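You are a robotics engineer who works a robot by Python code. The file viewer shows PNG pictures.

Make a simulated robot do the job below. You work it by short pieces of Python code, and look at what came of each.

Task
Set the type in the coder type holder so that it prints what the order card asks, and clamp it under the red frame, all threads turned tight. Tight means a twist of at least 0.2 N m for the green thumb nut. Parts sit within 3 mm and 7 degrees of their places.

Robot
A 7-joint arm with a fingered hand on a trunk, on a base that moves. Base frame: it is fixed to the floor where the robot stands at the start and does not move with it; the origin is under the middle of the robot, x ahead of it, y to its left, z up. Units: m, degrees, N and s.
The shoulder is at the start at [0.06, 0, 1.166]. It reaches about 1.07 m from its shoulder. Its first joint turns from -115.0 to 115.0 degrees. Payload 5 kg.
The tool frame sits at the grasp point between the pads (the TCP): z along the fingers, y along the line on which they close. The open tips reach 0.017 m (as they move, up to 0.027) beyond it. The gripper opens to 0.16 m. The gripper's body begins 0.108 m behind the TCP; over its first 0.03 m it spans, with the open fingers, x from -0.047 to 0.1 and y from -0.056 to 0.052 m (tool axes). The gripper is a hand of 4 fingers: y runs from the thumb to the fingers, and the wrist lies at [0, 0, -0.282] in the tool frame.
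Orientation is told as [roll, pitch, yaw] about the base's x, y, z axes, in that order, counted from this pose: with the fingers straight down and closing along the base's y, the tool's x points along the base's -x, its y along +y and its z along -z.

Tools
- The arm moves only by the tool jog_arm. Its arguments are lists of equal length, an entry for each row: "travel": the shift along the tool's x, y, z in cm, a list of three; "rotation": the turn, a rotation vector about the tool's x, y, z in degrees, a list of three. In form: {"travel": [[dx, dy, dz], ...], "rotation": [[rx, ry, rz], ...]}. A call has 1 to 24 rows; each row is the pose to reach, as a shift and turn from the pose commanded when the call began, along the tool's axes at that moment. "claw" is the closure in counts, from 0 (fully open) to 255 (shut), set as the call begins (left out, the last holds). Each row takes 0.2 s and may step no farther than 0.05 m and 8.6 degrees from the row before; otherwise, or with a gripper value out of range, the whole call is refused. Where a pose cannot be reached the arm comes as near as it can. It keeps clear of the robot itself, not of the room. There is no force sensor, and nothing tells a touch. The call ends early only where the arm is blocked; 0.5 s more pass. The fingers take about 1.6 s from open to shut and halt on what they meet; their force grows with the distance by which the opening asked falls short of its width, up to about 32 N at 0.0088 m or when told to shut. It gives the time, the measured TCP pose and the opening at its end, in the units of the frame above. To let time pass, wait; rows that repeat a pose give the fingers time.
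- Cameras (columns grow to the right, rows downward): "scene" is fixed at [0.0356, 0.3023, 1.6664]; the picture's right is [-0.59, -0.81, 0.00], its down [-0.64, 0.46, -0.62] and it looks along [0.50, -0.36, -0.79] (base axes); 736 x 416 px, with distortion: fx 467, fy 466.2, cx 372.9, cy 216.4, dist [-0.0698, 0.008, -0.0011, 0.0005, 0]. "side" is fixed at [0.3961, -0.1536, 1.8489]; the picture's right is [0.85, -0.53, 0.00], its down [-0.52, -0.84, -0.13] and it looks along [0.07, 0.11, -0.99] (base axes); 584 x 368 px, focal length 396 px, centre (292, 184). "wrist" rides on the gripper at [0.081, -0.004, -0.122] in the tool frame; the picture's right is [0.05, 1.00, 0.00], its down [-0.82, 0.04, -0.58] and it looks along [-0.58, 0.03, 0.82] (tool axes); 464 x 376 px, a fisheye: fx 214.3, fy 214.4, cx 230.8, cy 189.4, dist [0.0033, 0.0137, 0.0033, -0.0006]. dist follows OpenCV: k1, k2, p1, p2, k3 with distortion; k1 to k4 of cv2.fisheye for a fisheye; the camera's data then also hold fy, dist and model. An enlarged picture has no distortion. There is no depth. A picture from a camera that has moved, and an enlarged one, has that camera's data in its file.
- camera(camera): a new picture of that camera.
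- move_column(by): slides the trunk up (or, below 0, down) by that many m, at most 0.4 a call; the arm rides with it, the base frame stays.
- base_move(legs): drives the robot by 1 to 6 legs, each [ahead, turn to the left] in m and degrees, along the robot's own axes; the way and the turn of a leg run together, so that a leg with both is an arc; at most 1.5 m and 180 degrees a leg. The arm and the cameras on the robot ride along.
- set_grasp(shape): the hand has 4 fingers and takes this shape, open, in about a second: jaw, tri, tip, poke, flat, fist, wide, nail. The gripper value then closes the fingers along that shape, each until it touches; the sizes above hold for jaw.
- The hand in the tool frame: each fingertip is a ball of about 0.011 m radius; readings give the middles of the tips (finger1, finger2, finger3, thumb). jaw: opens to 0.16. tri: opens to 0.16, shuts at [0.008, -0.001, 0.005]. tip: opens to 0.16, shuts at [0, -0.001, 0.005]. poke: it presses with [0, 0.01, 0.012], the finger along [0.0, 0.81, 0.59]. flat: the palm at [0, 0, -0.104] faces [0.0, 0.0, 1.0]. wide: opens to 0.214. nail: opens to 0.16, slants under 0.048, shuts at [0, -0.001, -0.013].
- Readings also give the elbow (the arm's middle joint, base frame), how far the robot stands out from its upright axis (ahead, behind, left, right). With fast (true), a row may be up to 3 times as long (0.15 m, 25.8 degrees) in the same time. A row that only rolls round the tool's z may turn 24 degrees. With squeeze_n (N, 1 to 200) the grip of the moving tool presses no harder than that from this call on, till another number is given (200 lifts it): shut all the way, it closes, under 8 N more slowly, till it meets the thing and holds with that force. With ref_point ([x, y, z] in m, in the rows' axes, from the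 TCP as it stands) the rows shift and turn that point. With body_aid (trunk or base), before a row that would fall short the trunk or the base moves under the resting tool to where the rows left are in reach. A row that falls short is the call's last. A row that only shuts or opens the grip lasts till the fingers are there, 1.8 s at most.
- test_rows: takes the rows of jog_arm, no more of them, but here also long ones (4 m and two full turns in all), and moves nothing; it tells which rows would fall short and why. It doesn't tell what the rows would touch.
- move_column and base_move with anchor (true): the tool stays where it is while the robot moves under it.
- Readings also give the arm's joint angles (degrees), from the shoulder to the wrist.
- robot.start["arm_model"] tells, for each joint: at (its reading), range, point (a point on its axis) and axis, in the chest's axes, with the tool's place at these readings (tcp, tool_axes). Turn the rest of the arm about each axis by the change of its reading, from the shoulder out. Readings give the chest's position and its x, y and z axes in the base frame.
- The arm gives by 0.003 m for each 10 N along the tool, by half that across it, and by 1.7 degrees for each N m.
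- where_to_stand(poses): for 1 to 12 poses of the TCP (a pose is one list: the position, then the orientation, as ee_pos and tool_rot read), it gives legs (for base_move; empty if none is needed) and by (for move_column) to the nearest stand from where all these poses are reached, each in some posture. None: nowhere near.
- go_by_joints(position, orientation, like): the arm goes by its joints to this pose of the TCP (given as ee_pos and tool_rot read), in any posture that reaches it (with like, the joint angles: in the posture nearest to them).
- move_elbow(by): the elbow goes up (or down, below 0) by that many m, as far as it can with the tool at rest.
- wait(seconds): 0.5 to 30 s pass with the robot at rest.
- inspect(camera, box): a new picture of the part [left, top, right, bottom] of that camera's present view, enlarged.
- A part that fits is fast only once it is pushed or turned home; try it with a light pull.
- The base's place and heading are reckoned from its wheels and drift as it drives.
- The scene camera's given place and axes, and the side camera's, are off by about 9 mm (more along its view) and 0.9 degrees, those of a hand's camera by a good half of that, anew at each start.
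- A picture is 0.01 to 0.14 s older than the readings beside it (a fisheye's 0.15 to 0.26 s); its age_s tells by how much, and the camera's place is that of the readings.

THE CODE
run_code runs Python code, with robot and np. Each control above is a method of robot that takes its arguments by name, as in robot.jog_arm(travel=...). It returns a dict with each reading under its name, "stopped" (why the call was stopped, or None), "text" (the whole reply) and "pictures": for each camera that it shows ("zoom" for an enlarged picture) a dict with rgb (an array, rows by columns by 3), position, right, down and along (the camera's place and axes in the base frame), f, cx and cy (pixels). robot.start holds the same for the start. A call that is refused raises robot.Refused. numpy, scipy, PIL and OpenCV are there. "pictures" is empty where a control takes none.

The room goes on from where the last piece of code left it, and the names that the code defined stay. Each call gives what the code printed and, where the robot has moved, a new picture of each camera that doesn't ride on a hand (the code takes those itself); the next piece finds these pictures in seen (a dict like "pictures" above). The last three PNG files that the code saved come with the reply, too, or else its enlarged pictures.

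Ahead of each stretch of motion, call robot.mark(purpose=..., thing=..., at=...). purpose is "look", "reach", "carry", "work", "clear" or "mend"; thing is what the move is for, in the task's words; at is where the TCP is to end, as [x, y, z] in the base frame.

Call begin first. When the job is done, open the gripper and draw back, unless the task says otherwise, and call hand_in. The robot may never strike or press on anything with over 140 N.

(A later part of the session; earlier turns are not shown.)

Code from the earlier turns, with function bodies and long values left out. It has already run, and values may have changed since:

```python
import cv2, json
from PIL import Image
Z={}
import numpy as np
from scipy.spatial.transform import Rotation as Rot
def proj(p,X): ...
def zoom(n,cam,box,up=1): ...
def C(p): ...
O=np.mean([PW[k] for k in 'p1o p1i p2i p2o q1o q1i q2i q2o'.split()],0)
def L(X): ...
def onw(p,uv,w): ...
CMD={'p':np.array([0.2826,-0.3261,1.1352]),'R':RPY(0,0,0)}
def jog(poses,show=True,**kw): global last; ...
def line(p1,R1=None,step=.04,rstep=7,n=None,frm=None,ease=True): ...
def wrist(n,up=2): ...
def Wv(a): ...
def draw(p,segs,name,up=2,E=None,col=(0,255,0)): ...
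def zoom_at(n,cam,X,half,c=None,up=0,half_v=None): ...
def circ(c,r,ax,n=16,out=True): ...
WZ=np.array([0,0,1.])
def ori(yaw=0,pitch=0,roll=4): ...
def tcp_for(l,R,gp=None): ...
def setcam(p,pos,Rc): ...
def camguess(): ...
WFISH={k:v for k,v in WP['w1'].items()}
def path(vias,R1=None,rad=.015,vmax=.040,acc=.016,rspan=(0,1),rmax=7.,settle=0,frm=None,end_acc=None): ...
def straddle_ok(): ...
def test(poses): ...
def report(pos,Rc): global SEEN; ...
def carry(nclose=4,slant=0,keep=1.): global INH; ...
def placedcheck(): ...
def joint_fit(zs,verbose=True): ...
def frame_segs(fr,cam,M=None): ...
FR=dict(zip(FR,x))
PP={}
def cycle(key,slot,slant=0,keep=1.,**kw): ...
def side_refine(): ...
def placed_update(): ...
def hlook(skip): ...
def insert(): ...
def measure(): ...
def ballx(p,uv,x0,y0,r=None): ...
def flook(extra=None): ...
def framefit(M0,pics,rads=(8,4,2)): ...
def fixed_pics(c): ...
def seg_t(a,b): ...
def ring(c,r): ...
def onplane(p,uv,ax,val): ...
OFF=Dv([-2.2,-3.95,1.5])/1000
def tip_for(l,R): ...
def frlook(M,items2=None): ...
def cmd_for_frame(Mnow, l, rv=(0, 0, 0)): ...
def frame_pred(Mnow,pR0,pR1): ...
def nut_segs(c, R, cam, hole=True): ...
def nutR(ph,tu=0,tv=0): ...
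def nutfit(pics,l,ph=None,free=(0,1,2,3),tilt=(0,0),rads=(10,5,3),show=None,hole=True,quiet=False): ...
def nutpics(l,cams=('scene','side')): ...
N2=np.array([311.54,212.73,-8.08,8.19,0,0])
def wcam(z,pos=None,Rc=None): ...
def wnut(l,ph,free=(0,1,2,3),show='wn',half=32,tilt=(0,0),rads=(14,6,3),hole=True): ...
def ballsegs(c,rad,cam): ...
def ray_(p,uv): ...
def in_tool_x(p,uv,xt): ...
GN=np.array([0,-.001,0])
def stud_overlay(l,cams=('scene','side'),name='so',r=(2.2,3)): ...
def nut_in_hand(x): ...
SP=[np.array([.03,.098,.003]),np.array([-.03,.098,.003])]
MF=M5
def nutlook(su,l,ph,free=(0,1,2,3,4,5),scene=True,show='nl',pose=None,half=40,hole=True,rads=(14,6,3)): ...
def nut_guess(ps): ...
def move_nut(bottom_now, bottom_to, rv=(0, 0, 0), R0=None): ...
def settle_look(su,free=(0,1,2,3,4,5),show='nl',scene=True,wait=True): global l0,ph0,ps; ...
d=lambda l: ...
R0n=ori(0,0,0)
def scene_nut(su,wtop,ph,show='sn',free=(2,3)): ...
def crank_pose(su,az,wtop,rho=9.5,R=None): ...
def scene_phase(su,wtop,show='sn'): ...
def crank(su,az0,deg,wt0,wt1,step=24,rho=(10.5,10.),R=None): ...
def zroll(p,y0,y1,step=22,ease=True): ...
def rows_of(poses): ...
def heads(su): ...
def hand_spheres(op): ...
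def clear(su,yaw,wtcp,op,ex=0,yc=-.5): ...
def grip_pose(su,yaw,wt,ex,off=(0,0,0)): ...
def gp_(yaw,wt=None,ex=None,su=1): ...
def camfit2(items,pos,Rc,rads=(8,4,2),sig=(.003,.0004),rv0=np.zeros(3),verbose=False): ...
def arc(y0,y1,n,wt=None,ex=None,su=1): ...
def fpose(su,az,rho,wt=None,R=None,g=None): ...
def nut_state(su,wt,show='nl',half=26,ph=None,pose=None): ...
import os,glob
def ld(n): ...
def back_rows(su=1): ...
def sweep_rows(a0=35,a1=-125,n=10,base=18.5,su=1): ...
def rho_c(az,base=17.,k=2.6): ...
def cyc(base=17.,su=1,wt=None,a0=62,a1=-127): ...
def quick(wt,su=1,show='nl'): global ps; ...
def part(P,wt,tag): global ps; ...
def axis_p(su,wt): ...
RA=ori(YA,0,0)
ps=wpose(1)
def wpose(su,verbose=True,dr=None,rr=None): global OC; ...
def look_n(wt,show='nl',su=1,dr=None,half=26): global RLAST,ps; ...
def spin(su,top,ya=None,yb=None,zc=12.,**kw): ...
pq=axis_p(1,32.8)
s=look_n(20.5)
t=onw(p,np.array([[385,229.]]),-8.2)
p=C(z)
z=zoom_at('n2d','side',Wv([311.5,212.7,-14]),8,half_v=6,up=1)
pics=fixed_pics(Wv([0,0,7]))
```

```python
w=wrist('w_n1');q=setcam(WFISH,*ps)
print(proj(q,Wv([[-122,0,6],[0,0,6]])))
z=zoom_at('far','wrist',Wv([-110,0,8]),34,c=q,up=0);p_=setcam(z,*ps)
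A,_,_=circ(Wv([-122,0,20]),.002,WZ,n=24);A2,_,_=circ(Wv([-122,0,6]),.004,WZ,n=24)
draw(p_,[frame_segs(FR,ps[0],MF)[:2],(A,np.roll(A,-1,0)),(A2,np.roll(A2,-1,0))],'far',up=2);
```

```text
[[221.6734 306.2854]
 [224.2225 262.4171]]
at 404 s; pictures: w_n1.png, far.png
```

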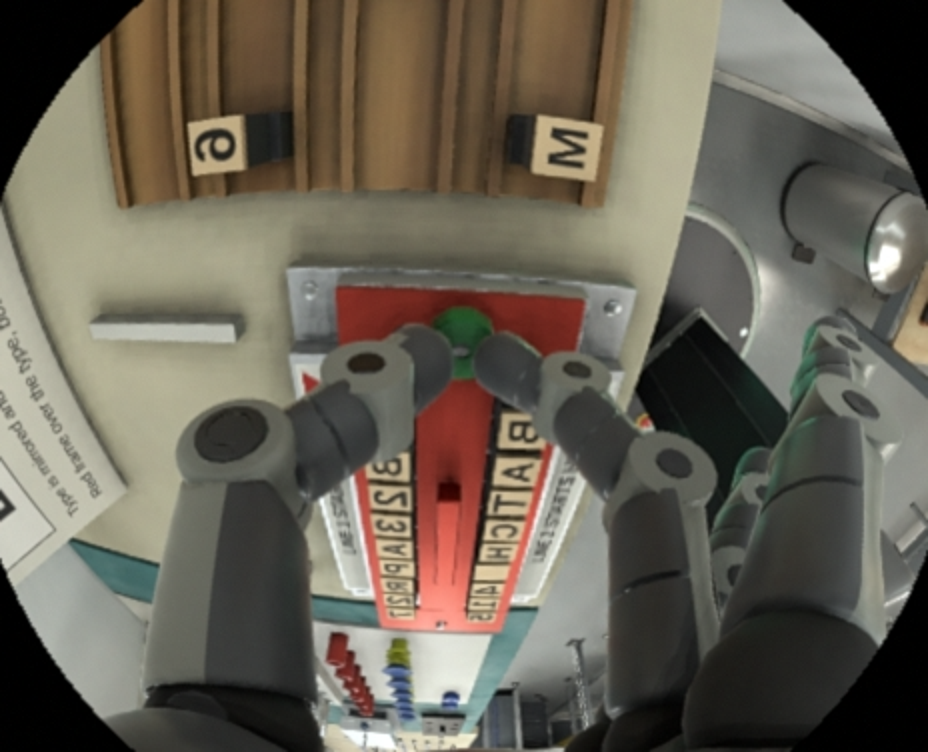

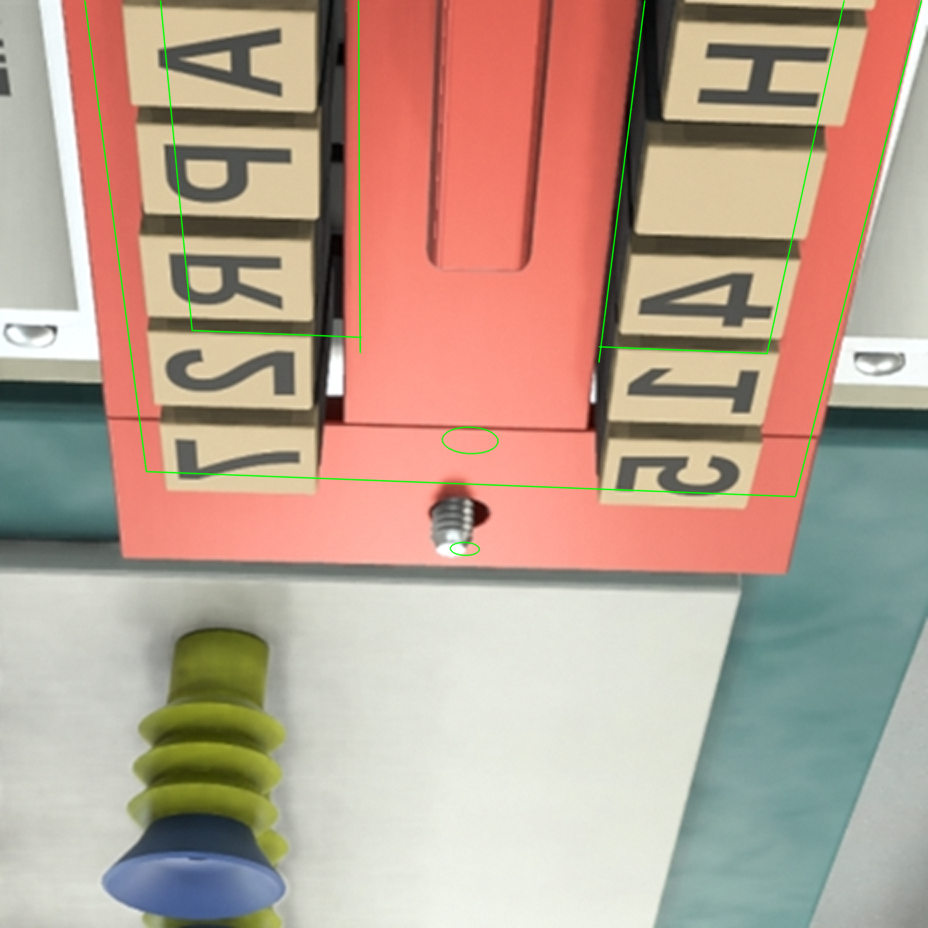

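```python
robot.mark(purpose='mend',thing='green thumb nut',at=list(axis_p(1,42).round(4)))
r=jog([(axis_p(1,38),ori(-180,0,0)),(axis_p(1,42),ori(-180,0,0))])
s=look_n(20.5)
def far_end(su=1,show='far',fit=True):
    # frame height at the far stud, from the wrist camera looking along the holder
    q=setcam(WFISH,*ps);z=zoom_at('far','wrist',Wv([-su*112,0,12]),30,c=q);pos,Rc=ps
    keys=[k for k in PP if (k[1]>=6 if su>0 else k[1]<=2)]
    p_=setcam(z,pos,Rc);A,_,_=circ(Wv([-su*122,0,20]),.002,WZ,n=24);A2,_,_=circ(Wv([-su*122,0,6]),.004,WZ,n=24)
    draw(p_,[frame_segs(FR,pos,MF)[:2],(A,np.roll(A,-1,0)),(A2,np.roll(A2,-1,0))],show,up=2)
    print('px per mm',((proj(p_,Wv([-su*122,0,16]))-proj(p_,Wv([-su*122,0,6])))*2/10).round(2))
far_end()
```

```text
t 405.2 stop None L [124.4   4.   41.5] err [ 0.  -0.1  2.1] rot [0.2 0.3 0. ] w 0.0023 j [-57.8, 47.1, -80.3, 113.5, 28.6, 79.4, 80.0]
[[0.0306, 0.1243, -0.0149], [0.0001, 0.0132, 0.0071], [-0.0297, 0.1251, -0.0151], [0.0006, -0.0142, 0.0049]]
camfit n 290 inl 197 med 0.33
pinch at [120.32  -0.27  35.5 ] seen-cmd [-4.08 -4.52  1.3 ] rot [ 0.08 -0.3  -0.39]
true TCP [120.29  -0.38  40.7 ]
nut top by stud 20.74 (2), by landmarks 20.95, phase 4.0, fit [120.83  -0.78  18.84]
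px per mm [[-0.4   8.52]]
at 406 s; pictures: scene, side, nl.png, far.png
```

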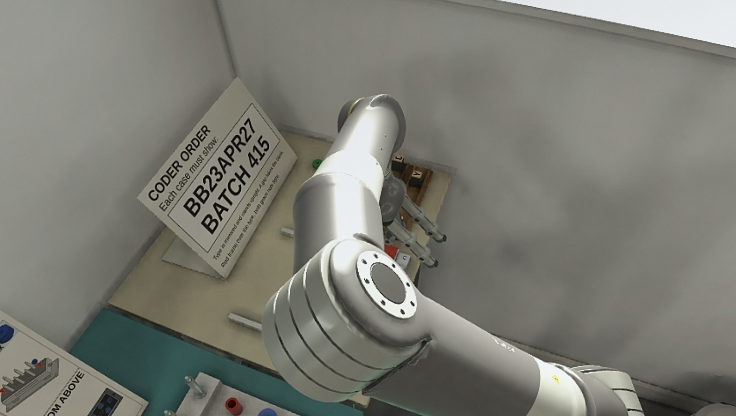

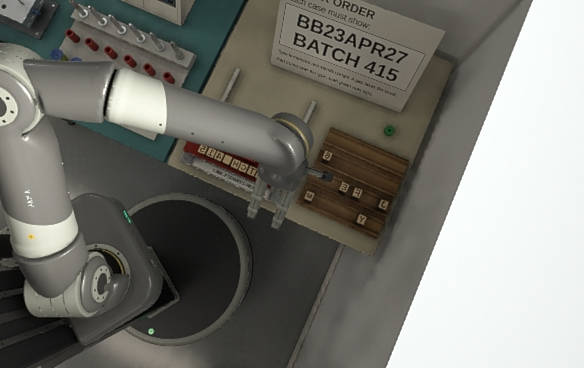

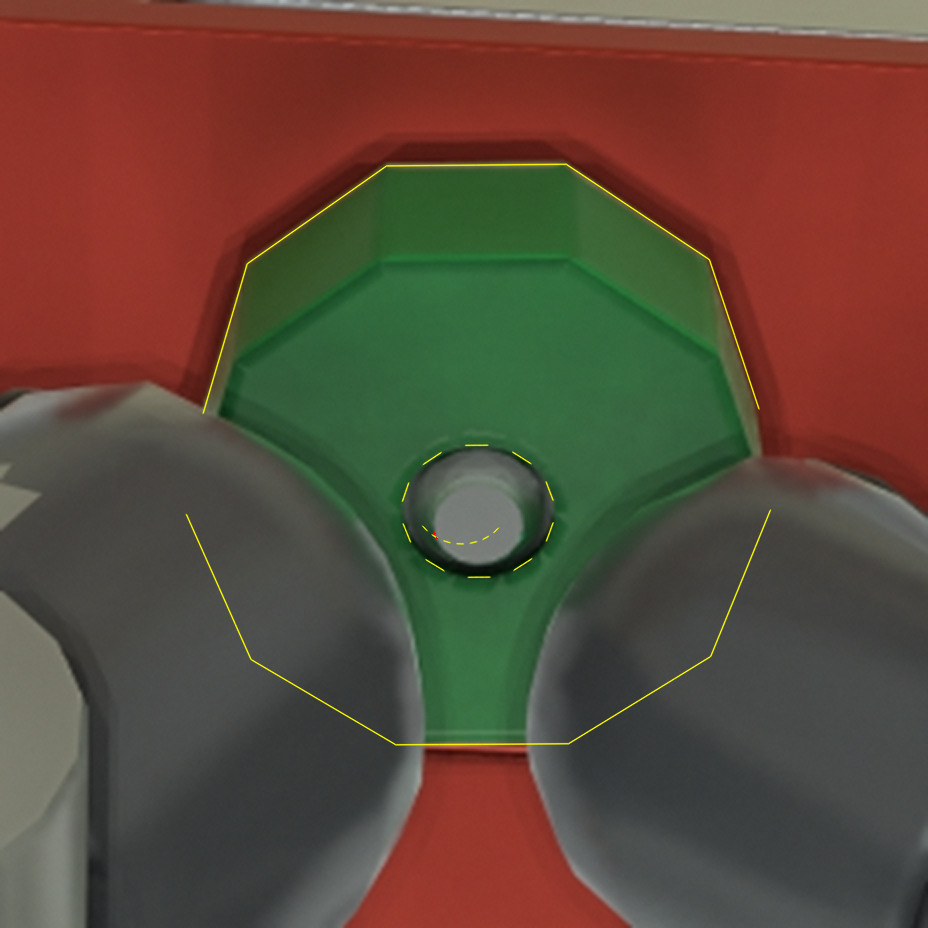

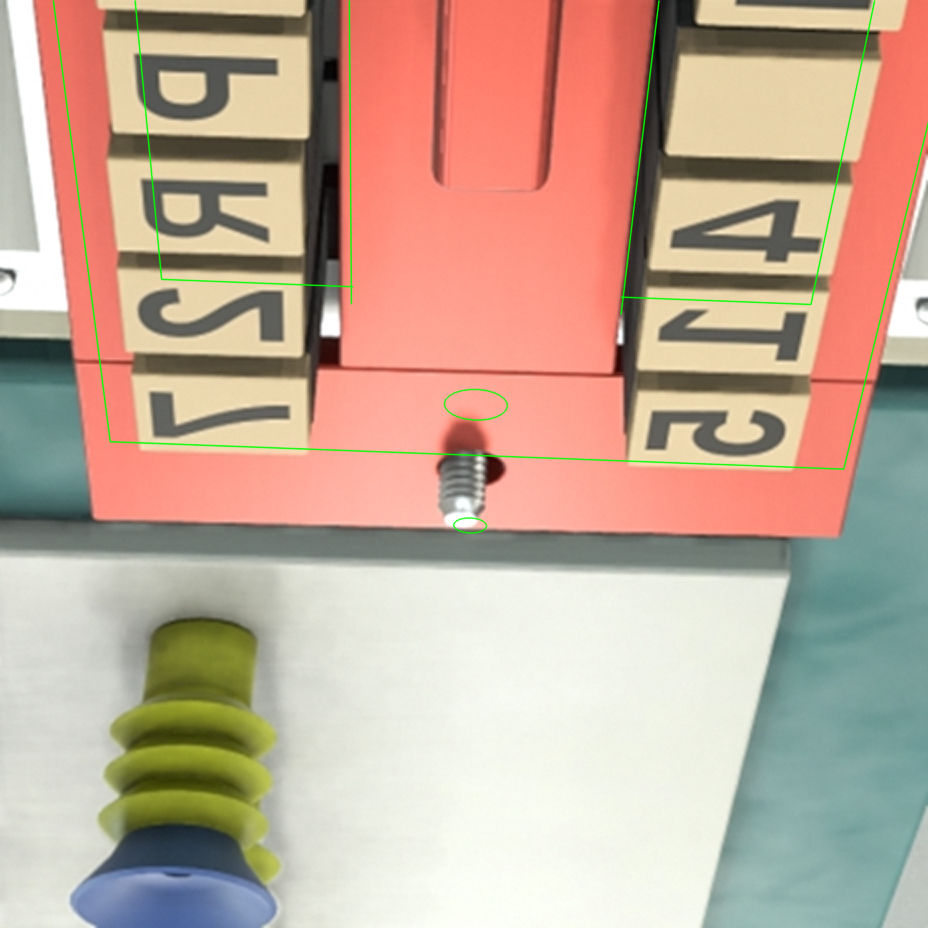

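```python
pd=axis_p(1,31.8);R180=ori(-180,0,0)
robot.mark(purpose='mend',thing='green thumb nut',at=list(pd.round(4)))
P=[(axis_p(1,35),R180),(pd,R180)]+zroll(pd,-180,108,step=18.01)+[(axis_p(1,37),RA),(axis_p(1,43),RA)]
r=jog(P);print(r['fingertips'])
s=look_n(20.)
pics=fixed_pics(Wv([0,0,7]));M6=framefit(MF,pics,rads=(16,8,4,2))
z=zoom_at('h2','scene',Wv([-122,0,7]),20,up=1)
```

```text
t 410.1 stop None L [123.8   4.7  42.8] err [-0.6  0.5  2.4] rot [-0.1  0.1  0.1] w 0.0024 j [-9.1, 17.6, -12.3, 113.5, -10.8, 57.8, -162.9]
[[0.0306, 0.1243, -0.0149], [0.0001, 0.0168, 0.0076], [-0.0297, 0.1251, -0.0151], [0.0, -0.015, 0.0048]]
[[0.0306, 0.1243, -0.0149], [0.0005, 0.0113, 0.0064], [-0.0297, 0.1251, -0.0151], [0.0, -0.015, 0.0048]]
camfit n 218 inl 183 med 0.15
pinch at [122.39  -0.36  38.78] seen-cmd [-2.11 -4.54  3.58] rot [ 0.09 -0.28  0.01]
true TCP [122.27  -0.4   43.98]
nut top by stud 19.22 (11), by landmarks 18.63, phase 8.6, fit [122.04  -1.11  20.5 ]
frame centre [ 0.42 -0.01  8.33] rot [-0.01  1.27  0.19] holes [array([-121.6,   -0.4,   11. ]), array([122.4,   0.4,   5.6])] n [95, 41, 33, 16] med 0.19
at 411 s; pictures: scene, side, nl.png, h2.png
```

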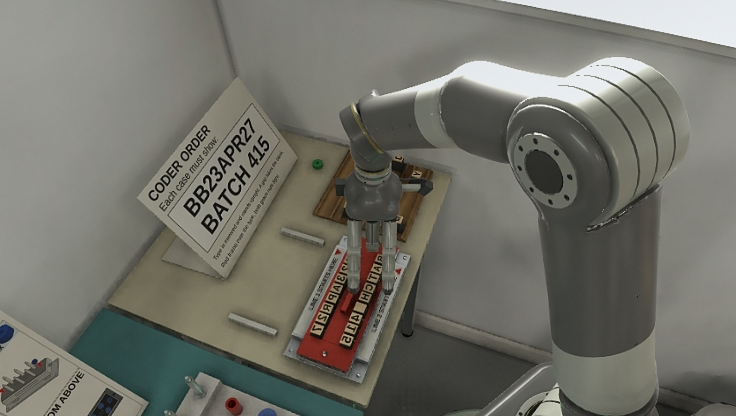

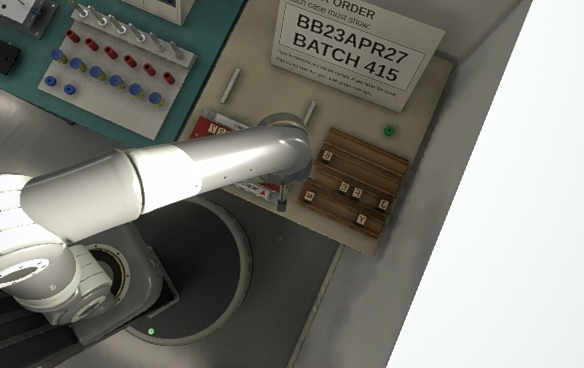

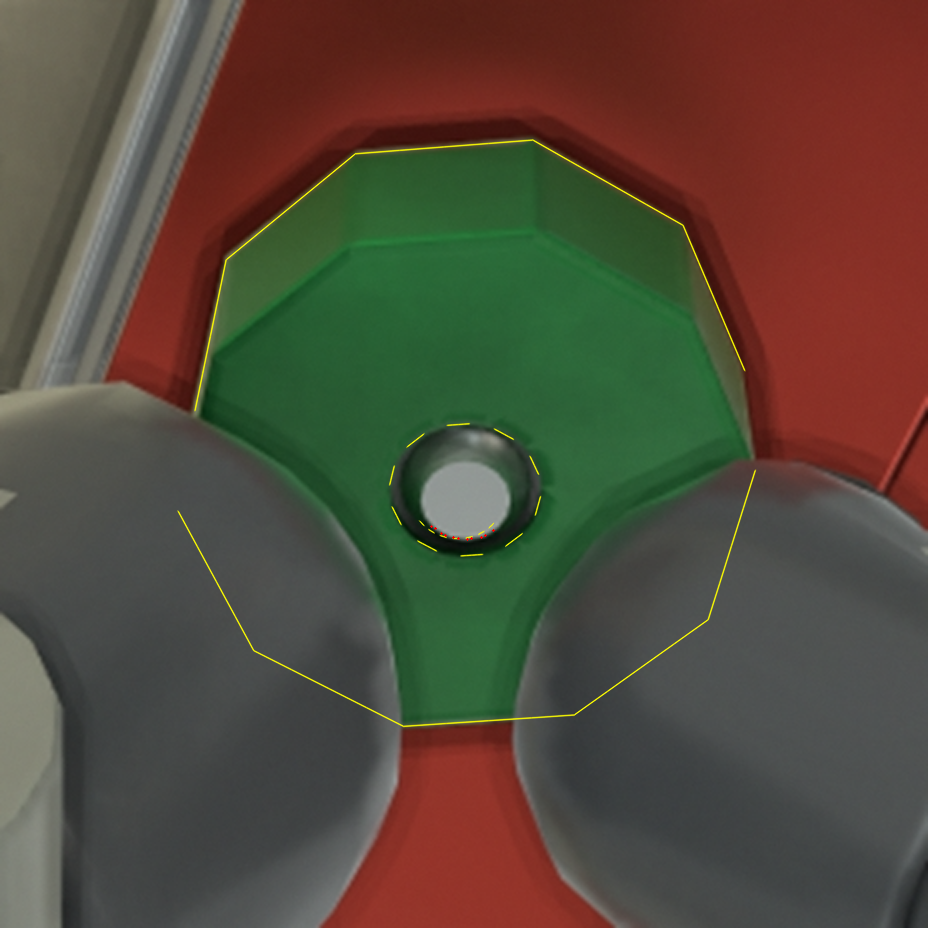

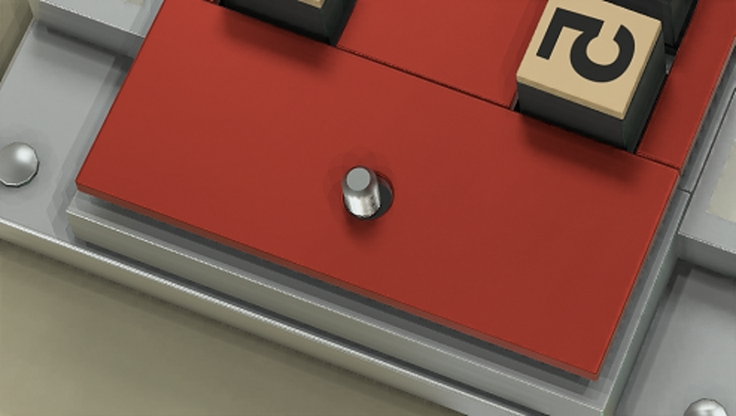

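```python
ns=sorted(int(os.path.basename(f).split('_')[0]) for f in glob.glob('pics/*_zoom.png'))
tiles=[]
for n in ns[-30:]:
    im=np.array(Image.open('pics/%03d_zoom.png'%n).convert('RGB'));t=cv2.resize(im,(140,int(140*im.shape[0]/im.shape[1])));t=np.ascontiguousarray(np.pad(t,((0,140-t.shape[0]),(0,0),(0,0)))[:140]);cv2.putText(t,str(n),(2,14),0,.5,(255,255,0),1);tiles.append(t)
Image.fromarray(np.concatenate([np.concatenate(tiles[i:i+10],1) for i in range(0,30,10)],0)).save('sheet.png')
```

```text
at 411 s; pictures: sheet.png
```

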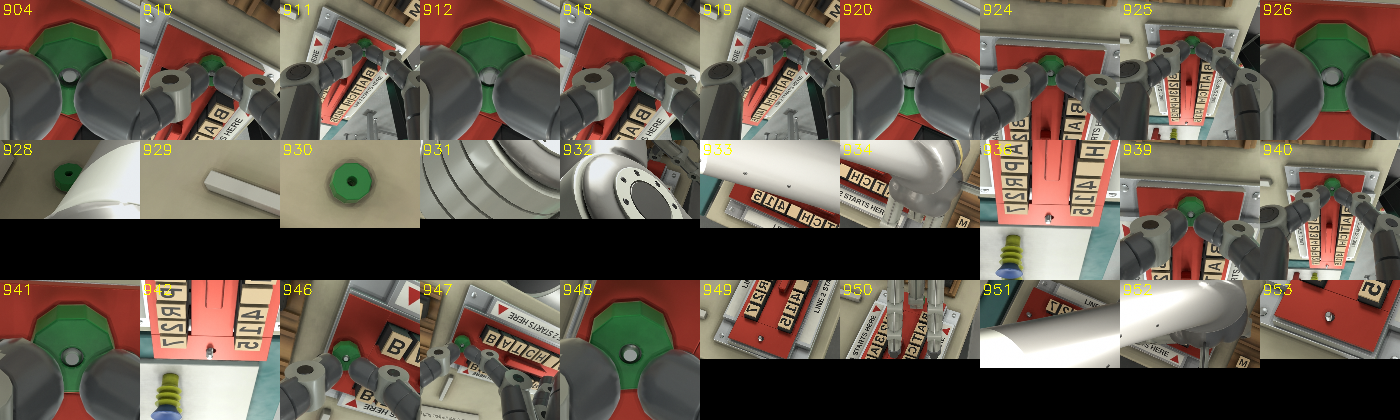

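```python
out=[]
for n,(cx,cy) in {904:(231,258),912:(231,254),920:(235,262),926:(239,253),941:(239,255),948:(232,244)}.items():
    im=ld(n);c=im[cy-55:cy+55,cx-55:cx+55]
    out.append(np.clip(cv2.resize(c,None,fx=4,fy=4,interpolation=cv2.INTER_CUBIC)*1.7,0,255).astype(np.uint8))
    col=im[:,cx-3:cx+4].mean(1);g=col[:,1]-(col[:,0]+col[:,2])/2
    def edge(sig,a,b,sg):
        dd=sg*(sig[a+1:b+1]-sig[a-1:b-1]);j=np.argmax(dd);w_=np.clip(dd[max(0,j-2):j+3]-.4*dd[j],0,None);return a+(np.arange(max(0,j-2),max(0,j-2)+len(w_))*w_).sum()/w_.sum()
    t=edge(g,cy-42,cy-24,-1);b=edge(col[:,1],cy+24,cy+42,1);s_=edge(col[:,0],cy+8,cy+33,-1)
    print(n,'hole',round(t,1),round(b,1),'stud far edge',round(s_,1),'to hole far edge',round(b-s_,2),'from hole mid',round(s_-(t+b)/2,2))
Image.fromarray(np.concatenate([np.concatenate(out[:3],1),np.concatenate(out[3:],1)],0)).save('holes.png')
```

```text
904 hole 225.1 291.8 stud far edge 272.0 to hole far edge 19.82 from hole mid 13.57
912 hole 220.9 287.3 stud far edge 279.2 to hole far edge 8.08 from hole mid 25.11
920 hole 229.3 295.0 stud far edge 288.6 to hole far edge 6.45 from hole mid 26.39
926 hole 220.8 286.5 stud far edge 280.0 to hole far edge 6.6 from hole mid 26.29
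941 hole 222.5 288.3 stud far edge 281.7 to hole far edge 6.52 from hole mid 26.34
948 hole 211.6 277.9 stud far edge 269.1 to hole far edge 8.8 from hole mid 24.33
at 411 s; pictures: holes.png
```

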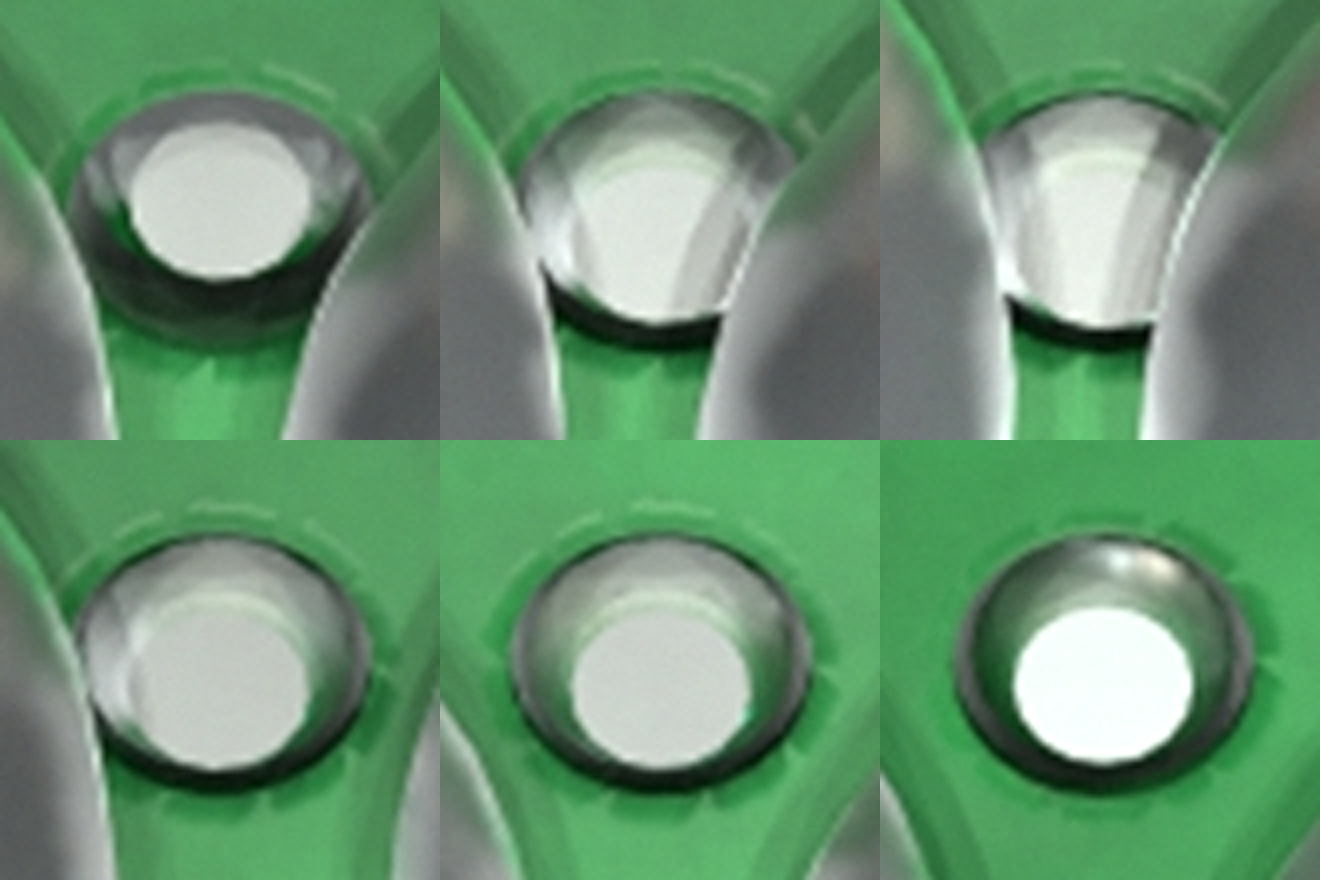

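```python
a=zoom('rk1','scene',[140,330,330,416],up=2)
b=zoom('rk2','side',[90,20,250,160],up=2)
for z in(a,b):
    p=C(z);sg=[]
    for R_,wv in((140,-22),(140,28)):
        A,_,_=circ(Wv([-122,0,wv]),R_/1000,WZ,n=48);sg.append((A,np.roll(A,-1,0)))
    draw(dict(p,rgb=z['rgb']),sg,'rk1' if z is a else 'rk2',up=2)
```

```text
at 411 s; pictures: rk1.png, rk2.png
```

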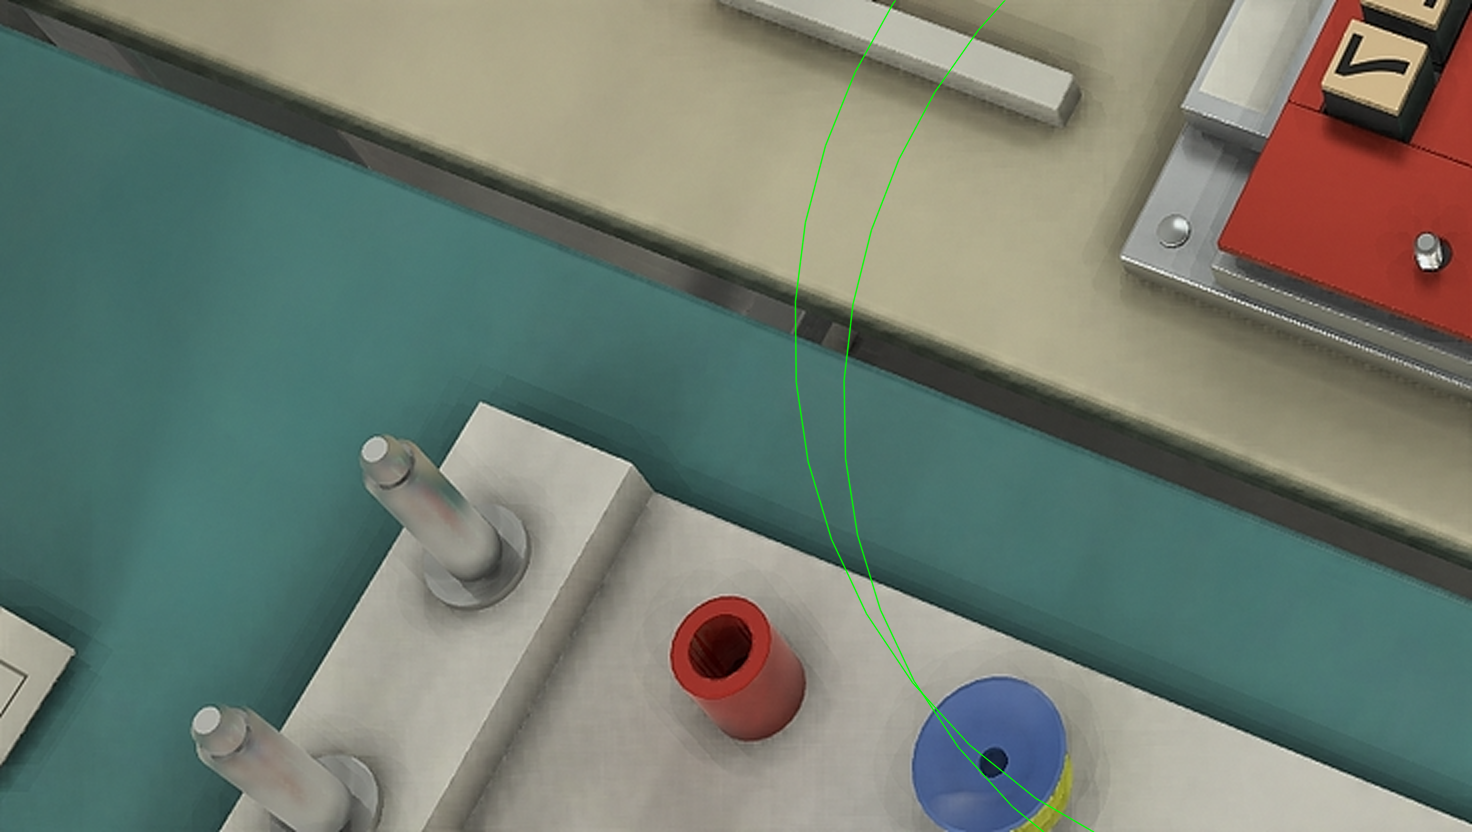

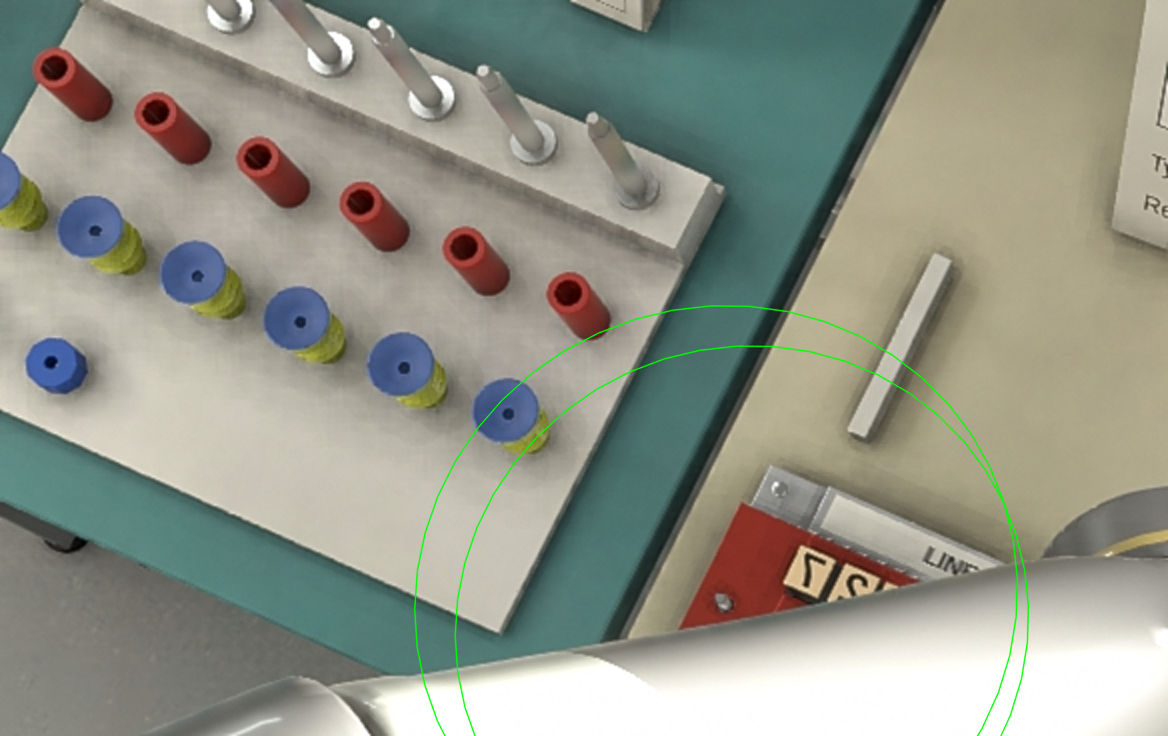

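```python
def tri2(p1,uv1,p2,uv2):
    d1,d2=ray_(p1,uv1),ray_(p2,uv2);t=np.linalg.lstsq(np.c_[d1,-d2],p2['position']-p1['position'],rcond=None)[0]
    X1,X2=p1['position']+t[0]*d1,p2['position']+t[1]*d2;return L((X1+X2)/2).round(1),round(np.linalg.norm(X1-X2)*1000,1)
pa_,pb_=C(Z['rk1']),C(Z['rk2'])
for nm,u1,u2 in(('cup',(989,757),(505,410)),('sleeve',(720,647),(568,292)),('stem',(375,449),(593,118)),('plate corner',(651,491),(683,262))):
    X,e=tri2(pa_,np.array(u1)/2,pb_,np.array(u2)/2);print(nm,X,e,'dist',np.hypot(X[0]+122,X[1]).round(0),'az',np.degrees(np.arctan2(X[1],X[0]+122)).round(0))
X=tri2(pa_,np.array((989,757))/2,pb_,np.array((505,410))/2)[0];print(onw(pb_,np.array([[537,410]])/2,X[2]),onw(pb_,np.array([[473,410]])/2,X[2]))
```

```text
cup [-255.1   40.    21.6] 0.3 dist 139.0 az 163.0
sleeve [-255.1  104.9   19.6] 0.6 dist 169.0 az 142.0
stem [-254.8  170.    75.9] 0.3 dist 216.0 az 128.0
plate corner [-225.7  150.1  -12.8] 0.9 dist 182.0 az 125.0
[-241.3   46.3   21.6] [-269.1   33.9   21.6]
at 411 s; pictures: none, as the robot has not moved
```

```python
RN2=ori(93,0,0)
hv=tcp_for([311.5,212.7,17],RN2,GN)
up=axis_p(1,58)
b=hv+(up-hv)*.08;b[2]=up[2]-.004
P=path([b,hv],RN2,rad=.025,vmax=.035,acc=.012,frm=(up,RA),end_acc=.005)
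print(len(P),test([(up,RA)]+P),test([(tcp_for([311.5,212.7,-21],RN2,GN),RN2)]))
robot.mark(purpose='reach',thing='green thumb nut',at=list(tcp_for([311.5,212.7,-20],RN2,GN).round(4)))
r=jog(line(up,RA,n=2),show=False)
r=robot.set_grasp(shape='nail');print(r['fingertips'])
r=jog(P,claw=199,squeeze_n=12);print(r['fingertips'])
r=robot.wait(seconds=.5);print(r['fingertips'],r['gripper_width'])
x=wnut(N2[:3],N2[3]);print('hand error',(N2[:3]-x[:3]).round(2))
w=wrist('w_n1')
q=setcam(WFISH,*camguess());z=zoom_at('n1far','wrist',Wv([122,0,12]),16,c=q,up=2)
```

```text
16 every row is in reach every row is in reach
[[0.0306, 0.1243, -0.0149], [-0.0001, 0.0882, 0.0063], [-0.0297, 0.1251, -0.0151], [0.0005, -0.0874, 0.0064]]
t 415.9 stop None L [311.8 214.7  16.7] err [-0.9 -1.9  1.2] rot [0.1 0.1 0.2] w 0.0352 j [-0.3, 64.4, -14.0, 35.8, -16.6, 96.9, -164.4]
[[0.0302, 0.1194, -0.0101], [0.0005, 0.0274, -0.0122], [-0.0297, 0.1251, -0.0151], [0.0, -0.0307, -0.014]]
[[0.0294, 0.1161, -0.0063], [0.0005, 0.0274, -0.0122], [-0.0297, 0.1251, -0.0151], [0.0, -0.0307, -0.014]] 0.0351
nut [311.58 213.08  -8.05   7.92   0.     0.  ] phase 7.9 inl 40 / 43 med 0.13
hand error [-0.04 -0.35 -0.03]
Traceback (most recent call last):
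  File "code155", line 14, in <module>
    q=setcam(WFISH,*camguess());z=zoom_at('n1far','wrist',Wv([122,0,12]),16,c=q,up=2)
                                  ~~~~~~~^^^^^^^^^^^^^^^^^^^^^^^^^^^^^^^^^^^^^^^^^^^^
  File "code18", line 6, in zoom_at
    r=robot.inspect(camera=cam,box=[int(round(x)) for x in b]);Z[n]=r['pictures']['zoom']
Refused: 488 is not a number from 0 to 464
at 416 s; pictures: scene, side, wn.png, w_n1.png
```

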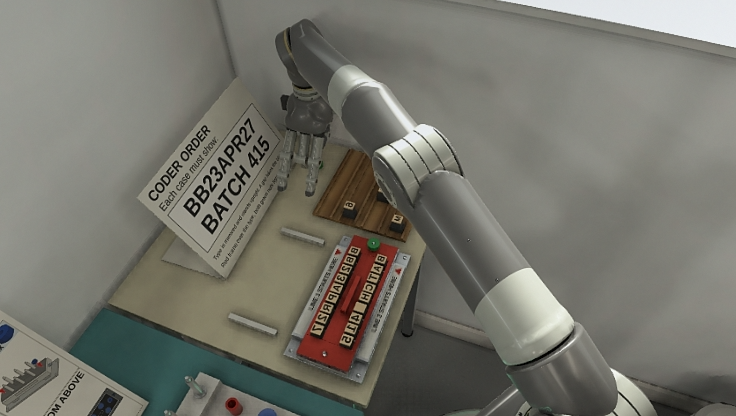

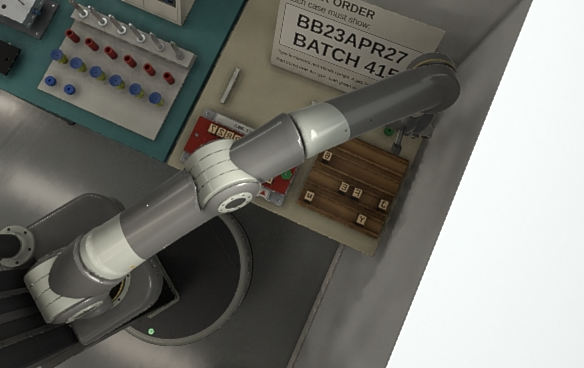

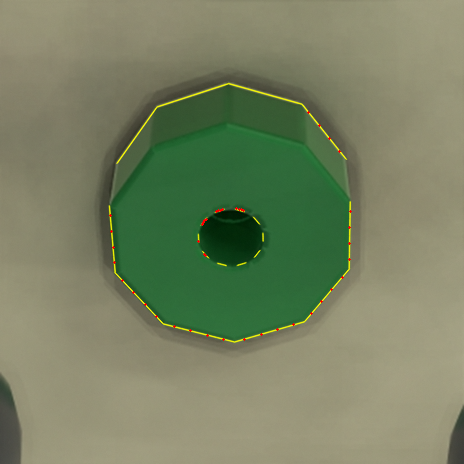

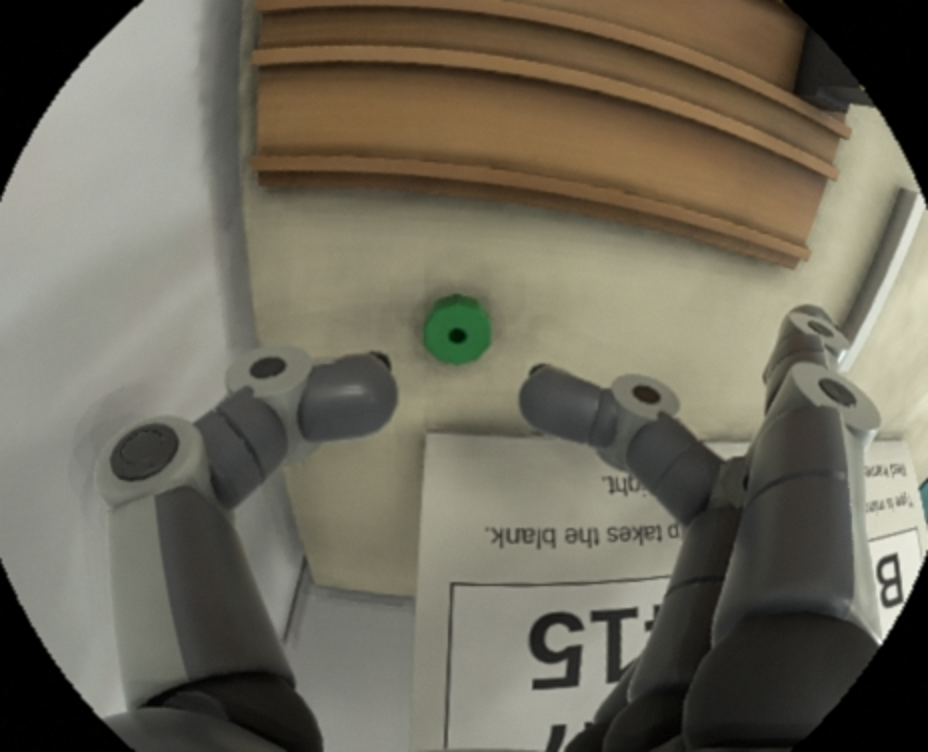

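```python
pe=tcp_for([311.55,213.0,-19.2],RN2,GN)
r=jog(path([pe],RN2,vmax=.012,acc=.006,end_acc=.0015),squeeze_n=5);print(r['fingertips'])
x=wnut(N2[:3],N2[3],half=40,show='wn0');print('hand error',(N2[:3]-x[:3]).round(2))
assert np.hypot(*(N2[:2]-x[:2]))<2 and r['stopped'] is None
r=jog([(pe,RN2)],claw=255,squeeze_n=5);print(r['fingertips'])
robot.mark(purpose='carry',thing='green thumb nut',at=list(tcp_for([-122,0,13],R0n,GN).round(4)))
r=jog([(pe+WZ*h,RN2) for h in(.005,.013,.021,.029,.037)]);print(r['fingertips'])
x=wnut(N2[:3]+[0,0,37],3,half=40,free=(0,1,2,3,4,5))
z=zoom('w_n2','wrist',[160,140,300,240],up=2)
```

```text
t 418.3 stop None L [313.1 216.9 -19.8] err [0.4 0.  0.9] rot [0.1 0.  0.2] w 0.0351 j [-0.2, 65.8, -13.0, 38.4, -15.0, 91.6, -162.2]
[[0.0294, 0.1161, -0.0063], [0.0005, 0.0274, -0.0122], [-0.0297, 0.1251, -0.0151], [0.0, -0.0307, -0.014]]
nut [311.25 212.67  -8.78   7.93   0.     0.  ] phase 7.9 inl 33 / 33 med 0.08
hand error [0.29 0.06 0.7 ]
t 419.8 stop None L [312.7 218.1 -18.3] err [-0.   1.3  2.4] rot [0.2 0.  0.2] w 0.0211 j [-0.2, 65.8, -13.0, 38.3, -15.0, 91.8, -162.3]
[[0.0305, 0.1139, -0.0055], [-0.0005, 0.0195, -0.0114], [-0.0298, 0.1132, -0.0046], [-0.0002, -0.0255, -0.0143]]
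t 421.3 stop None L [312.4 217.2  17.7] err [-0.4  0.3  1.4] rot [0.1 0.  0.2] w 0.0194 j [-0.1, 64.6, -13.4, 35.3, -17.2, 97.2, -164.3]
[[0.0301, 0.109, -0.002], [-0.0005, 0.0195, -0.0114], [-0.0294, 0.1007, 0.0018], [-0.0002, -0.0255, -0.0143]]
nut [312.02 213.26  28.13  10.55   0.21   1.74] phase 10.6 inl 35 / 35 med 0.13
at 421 s; pictures: scene, side, wn0.png, wn.png, w_n2.png
```

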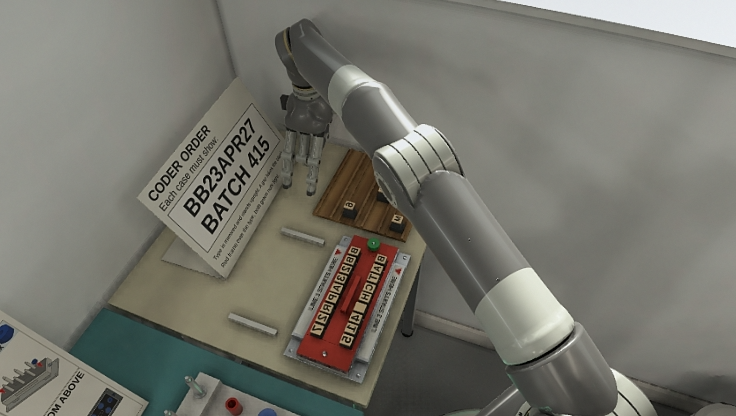

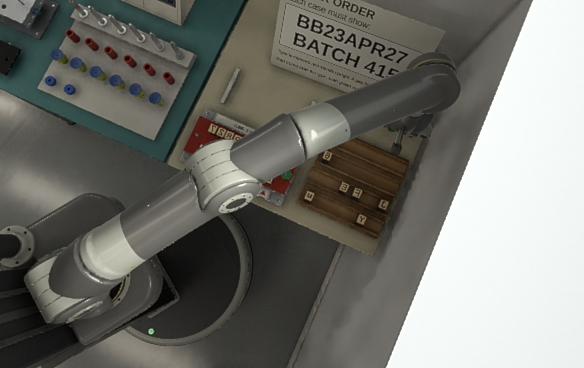

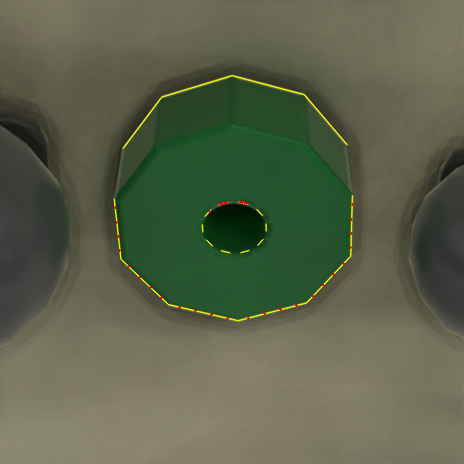

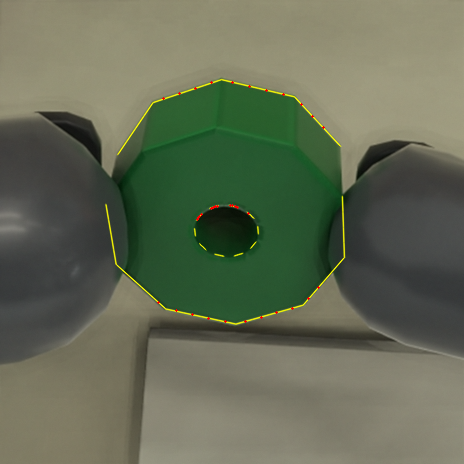

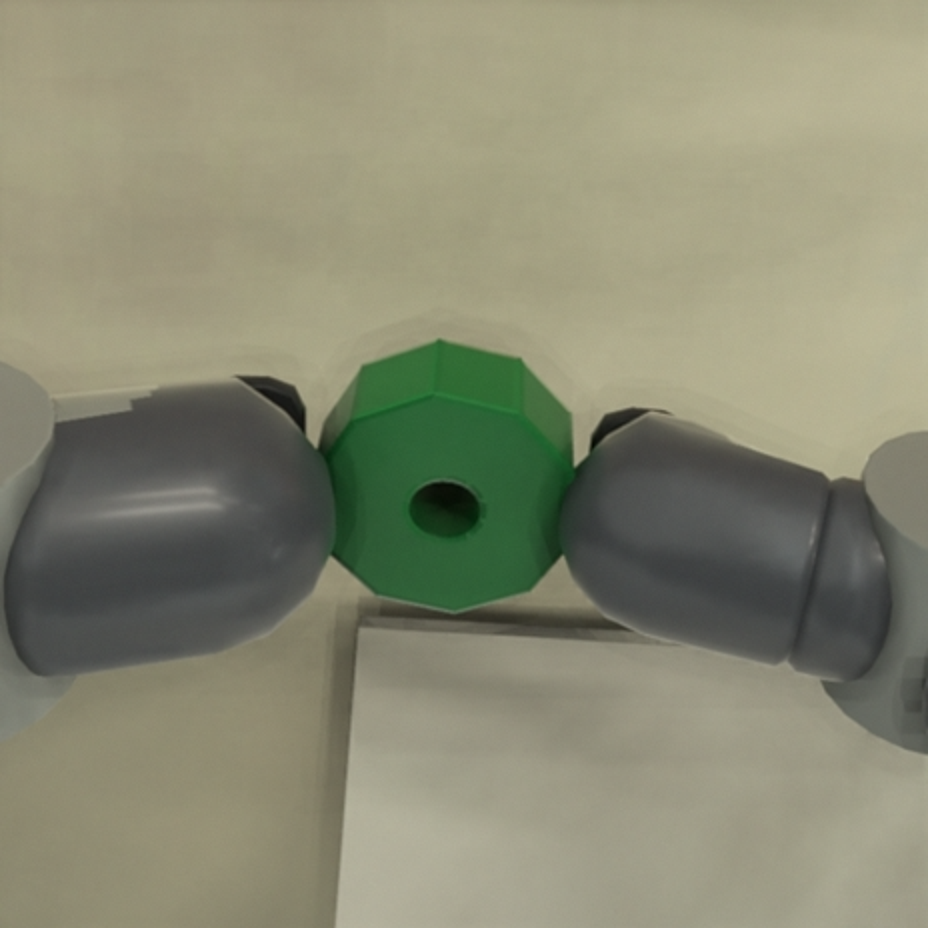

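```python
NB,NRt=nut_in_hand(x);print((NB*1000).round(2))
Rz=ori(14,0,0);n_=Rz@NRt[:,2];Rfix=Rot.from_rotvec(np.cross(n_,WZ)*.9).as_matrix();Re=Rfix@Rz
pe=tcp_for([-122,0,27.5],Re,NB);p0=CMD['p'].copy();top=O[2]+.046
a=p0+(pe-p0)*.07;a[2]=top;b=pe+(p0-pe)*.04;b[2]=top
P=path([a,b,pe],Re,rad=.02,vmax=.04,acc=.012,rspan=(.15,.92),rmax=8)
for p,R in P[::2]+P[-1:]: print(L(p+OFF+R@NB).round(0),[ (L(p+OFF+R@s_)-[0,0,12]).round(0) for s_ in SP])
print(len(P),test(P))
```

```text
[-0.29 -1.2  -0.83]
[308. 211.  23.] [array([210., 176.,   7.]), array([207., 236.,   7.])]
[282. 199.  44.] [array([184., 163.,  29.]), array([181., 223.,  29.])]
[244. 180.  48.] [array([145., 146.,  32.]), array([143., 206.,  32.])]
[175. 146.  48.] [array([ 72., 135.,  32.]), array([ 84., 194.,  32.])]
[114. 116.  48.] [array([ 12., 134.,  32.]), array([ 39., 187.,  31.])]
[58. 88. 48.] [array([-35., 133.,  31.]), array([  5., 177.,  31.])]
[-2. 59. 48.] [array([-79., 128.,  31.]), array([-28., 159.,  30.])]
[-63.  29.  48.] [array([-123.,  113.,   30.]), array([-66., 132.,  30.])]
[-101.   10.   47.] [array([-154.,   99.,   29.]), array([-96., 114.,  28.])]
[-120.    1.   30.] [array([-173.,   90.,   12.]), array([-115.,  104.,   12.])]
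[-122.    0.   27.] [array([-175.,   89.,    9.]), array([-117.,  103.,    9.])]
20 every row is in reach
at 421 s; pictures: scene, side
```

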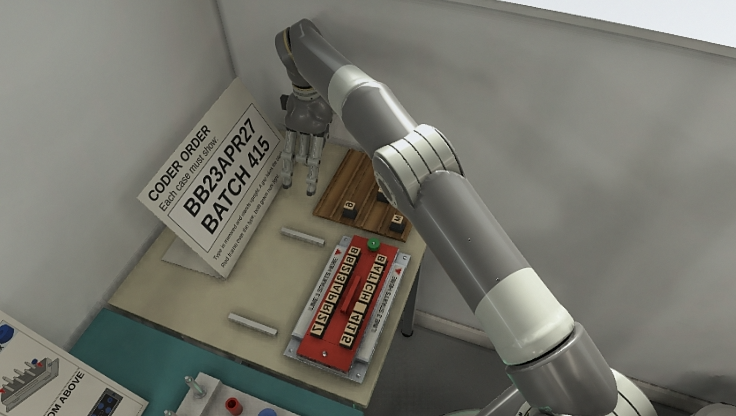

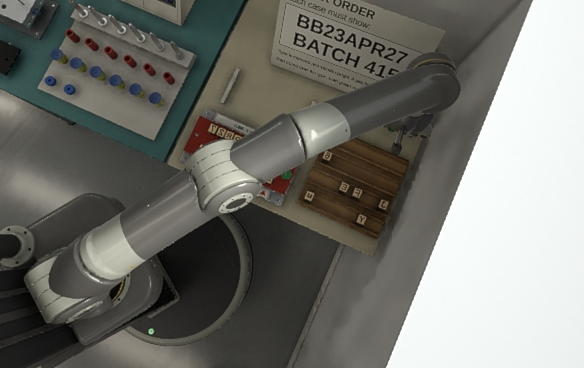

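```python
MF=framefit(M6,fixed_pics(Wv([0,0,8])))
r=jog(P);print(r['fingertips'],r['elbow'])
RLAST=robot.wait(seconds=.5)
ps=wpose(-1,dr='cf');l0,ph0=nut_guess(ps);print('by hand',l0.round(2),round(ph0,1))
x=nutlook(-1,l0,ph0,pose=ps,scene=False)
z=zoom_at('s_n1','scene',Wv([-122,0,25]),25,up=1)
```

```text
frame centre [ 0.69 -0.06  8.33] rot [0.05 1.49 0.25] holes [array([-121.3,   -0.6,   11.5]), array([122.6,   0.5,   5.2])] n [96, 87, 52, 30] med 0.26
t 425.6 stop None L [-118.7    6.1   26. ] err [1.7 1.1 0.9] rot [-0.4 -0.2 -0. ] w 0.0193 j [-57.3, 10.7, -29.9, 127.5, -7.2, 52.9, -38.9]
[[0.0301, 0.109, -0.002], [-0.0005, 0.0195, -0.0114], [-0.0294, 0.1007, 0.0018], [-0.0002, -0.0255, -0.0143]] [0.0617, 0.0762, 1.4487]
camfit n 389 inl 292 med 0.25
pinch at [-120.75    1.15   21.31] seen-cmd [-0.42 -3.63  1.37] rot [ 0.08 -0.27 -0.1 ]
by hand [-120.29    0.26   36.87] -68.5
nut [-120.77    0.05   37.88  -68.16    0.29    0.22] phase 3.8 inl 67 / 75 med 0.24
bottom [-120.81    0.1    28.38]
at 426 s; pictures: scene, side, cf.png, nl.png, s_n1.png
```

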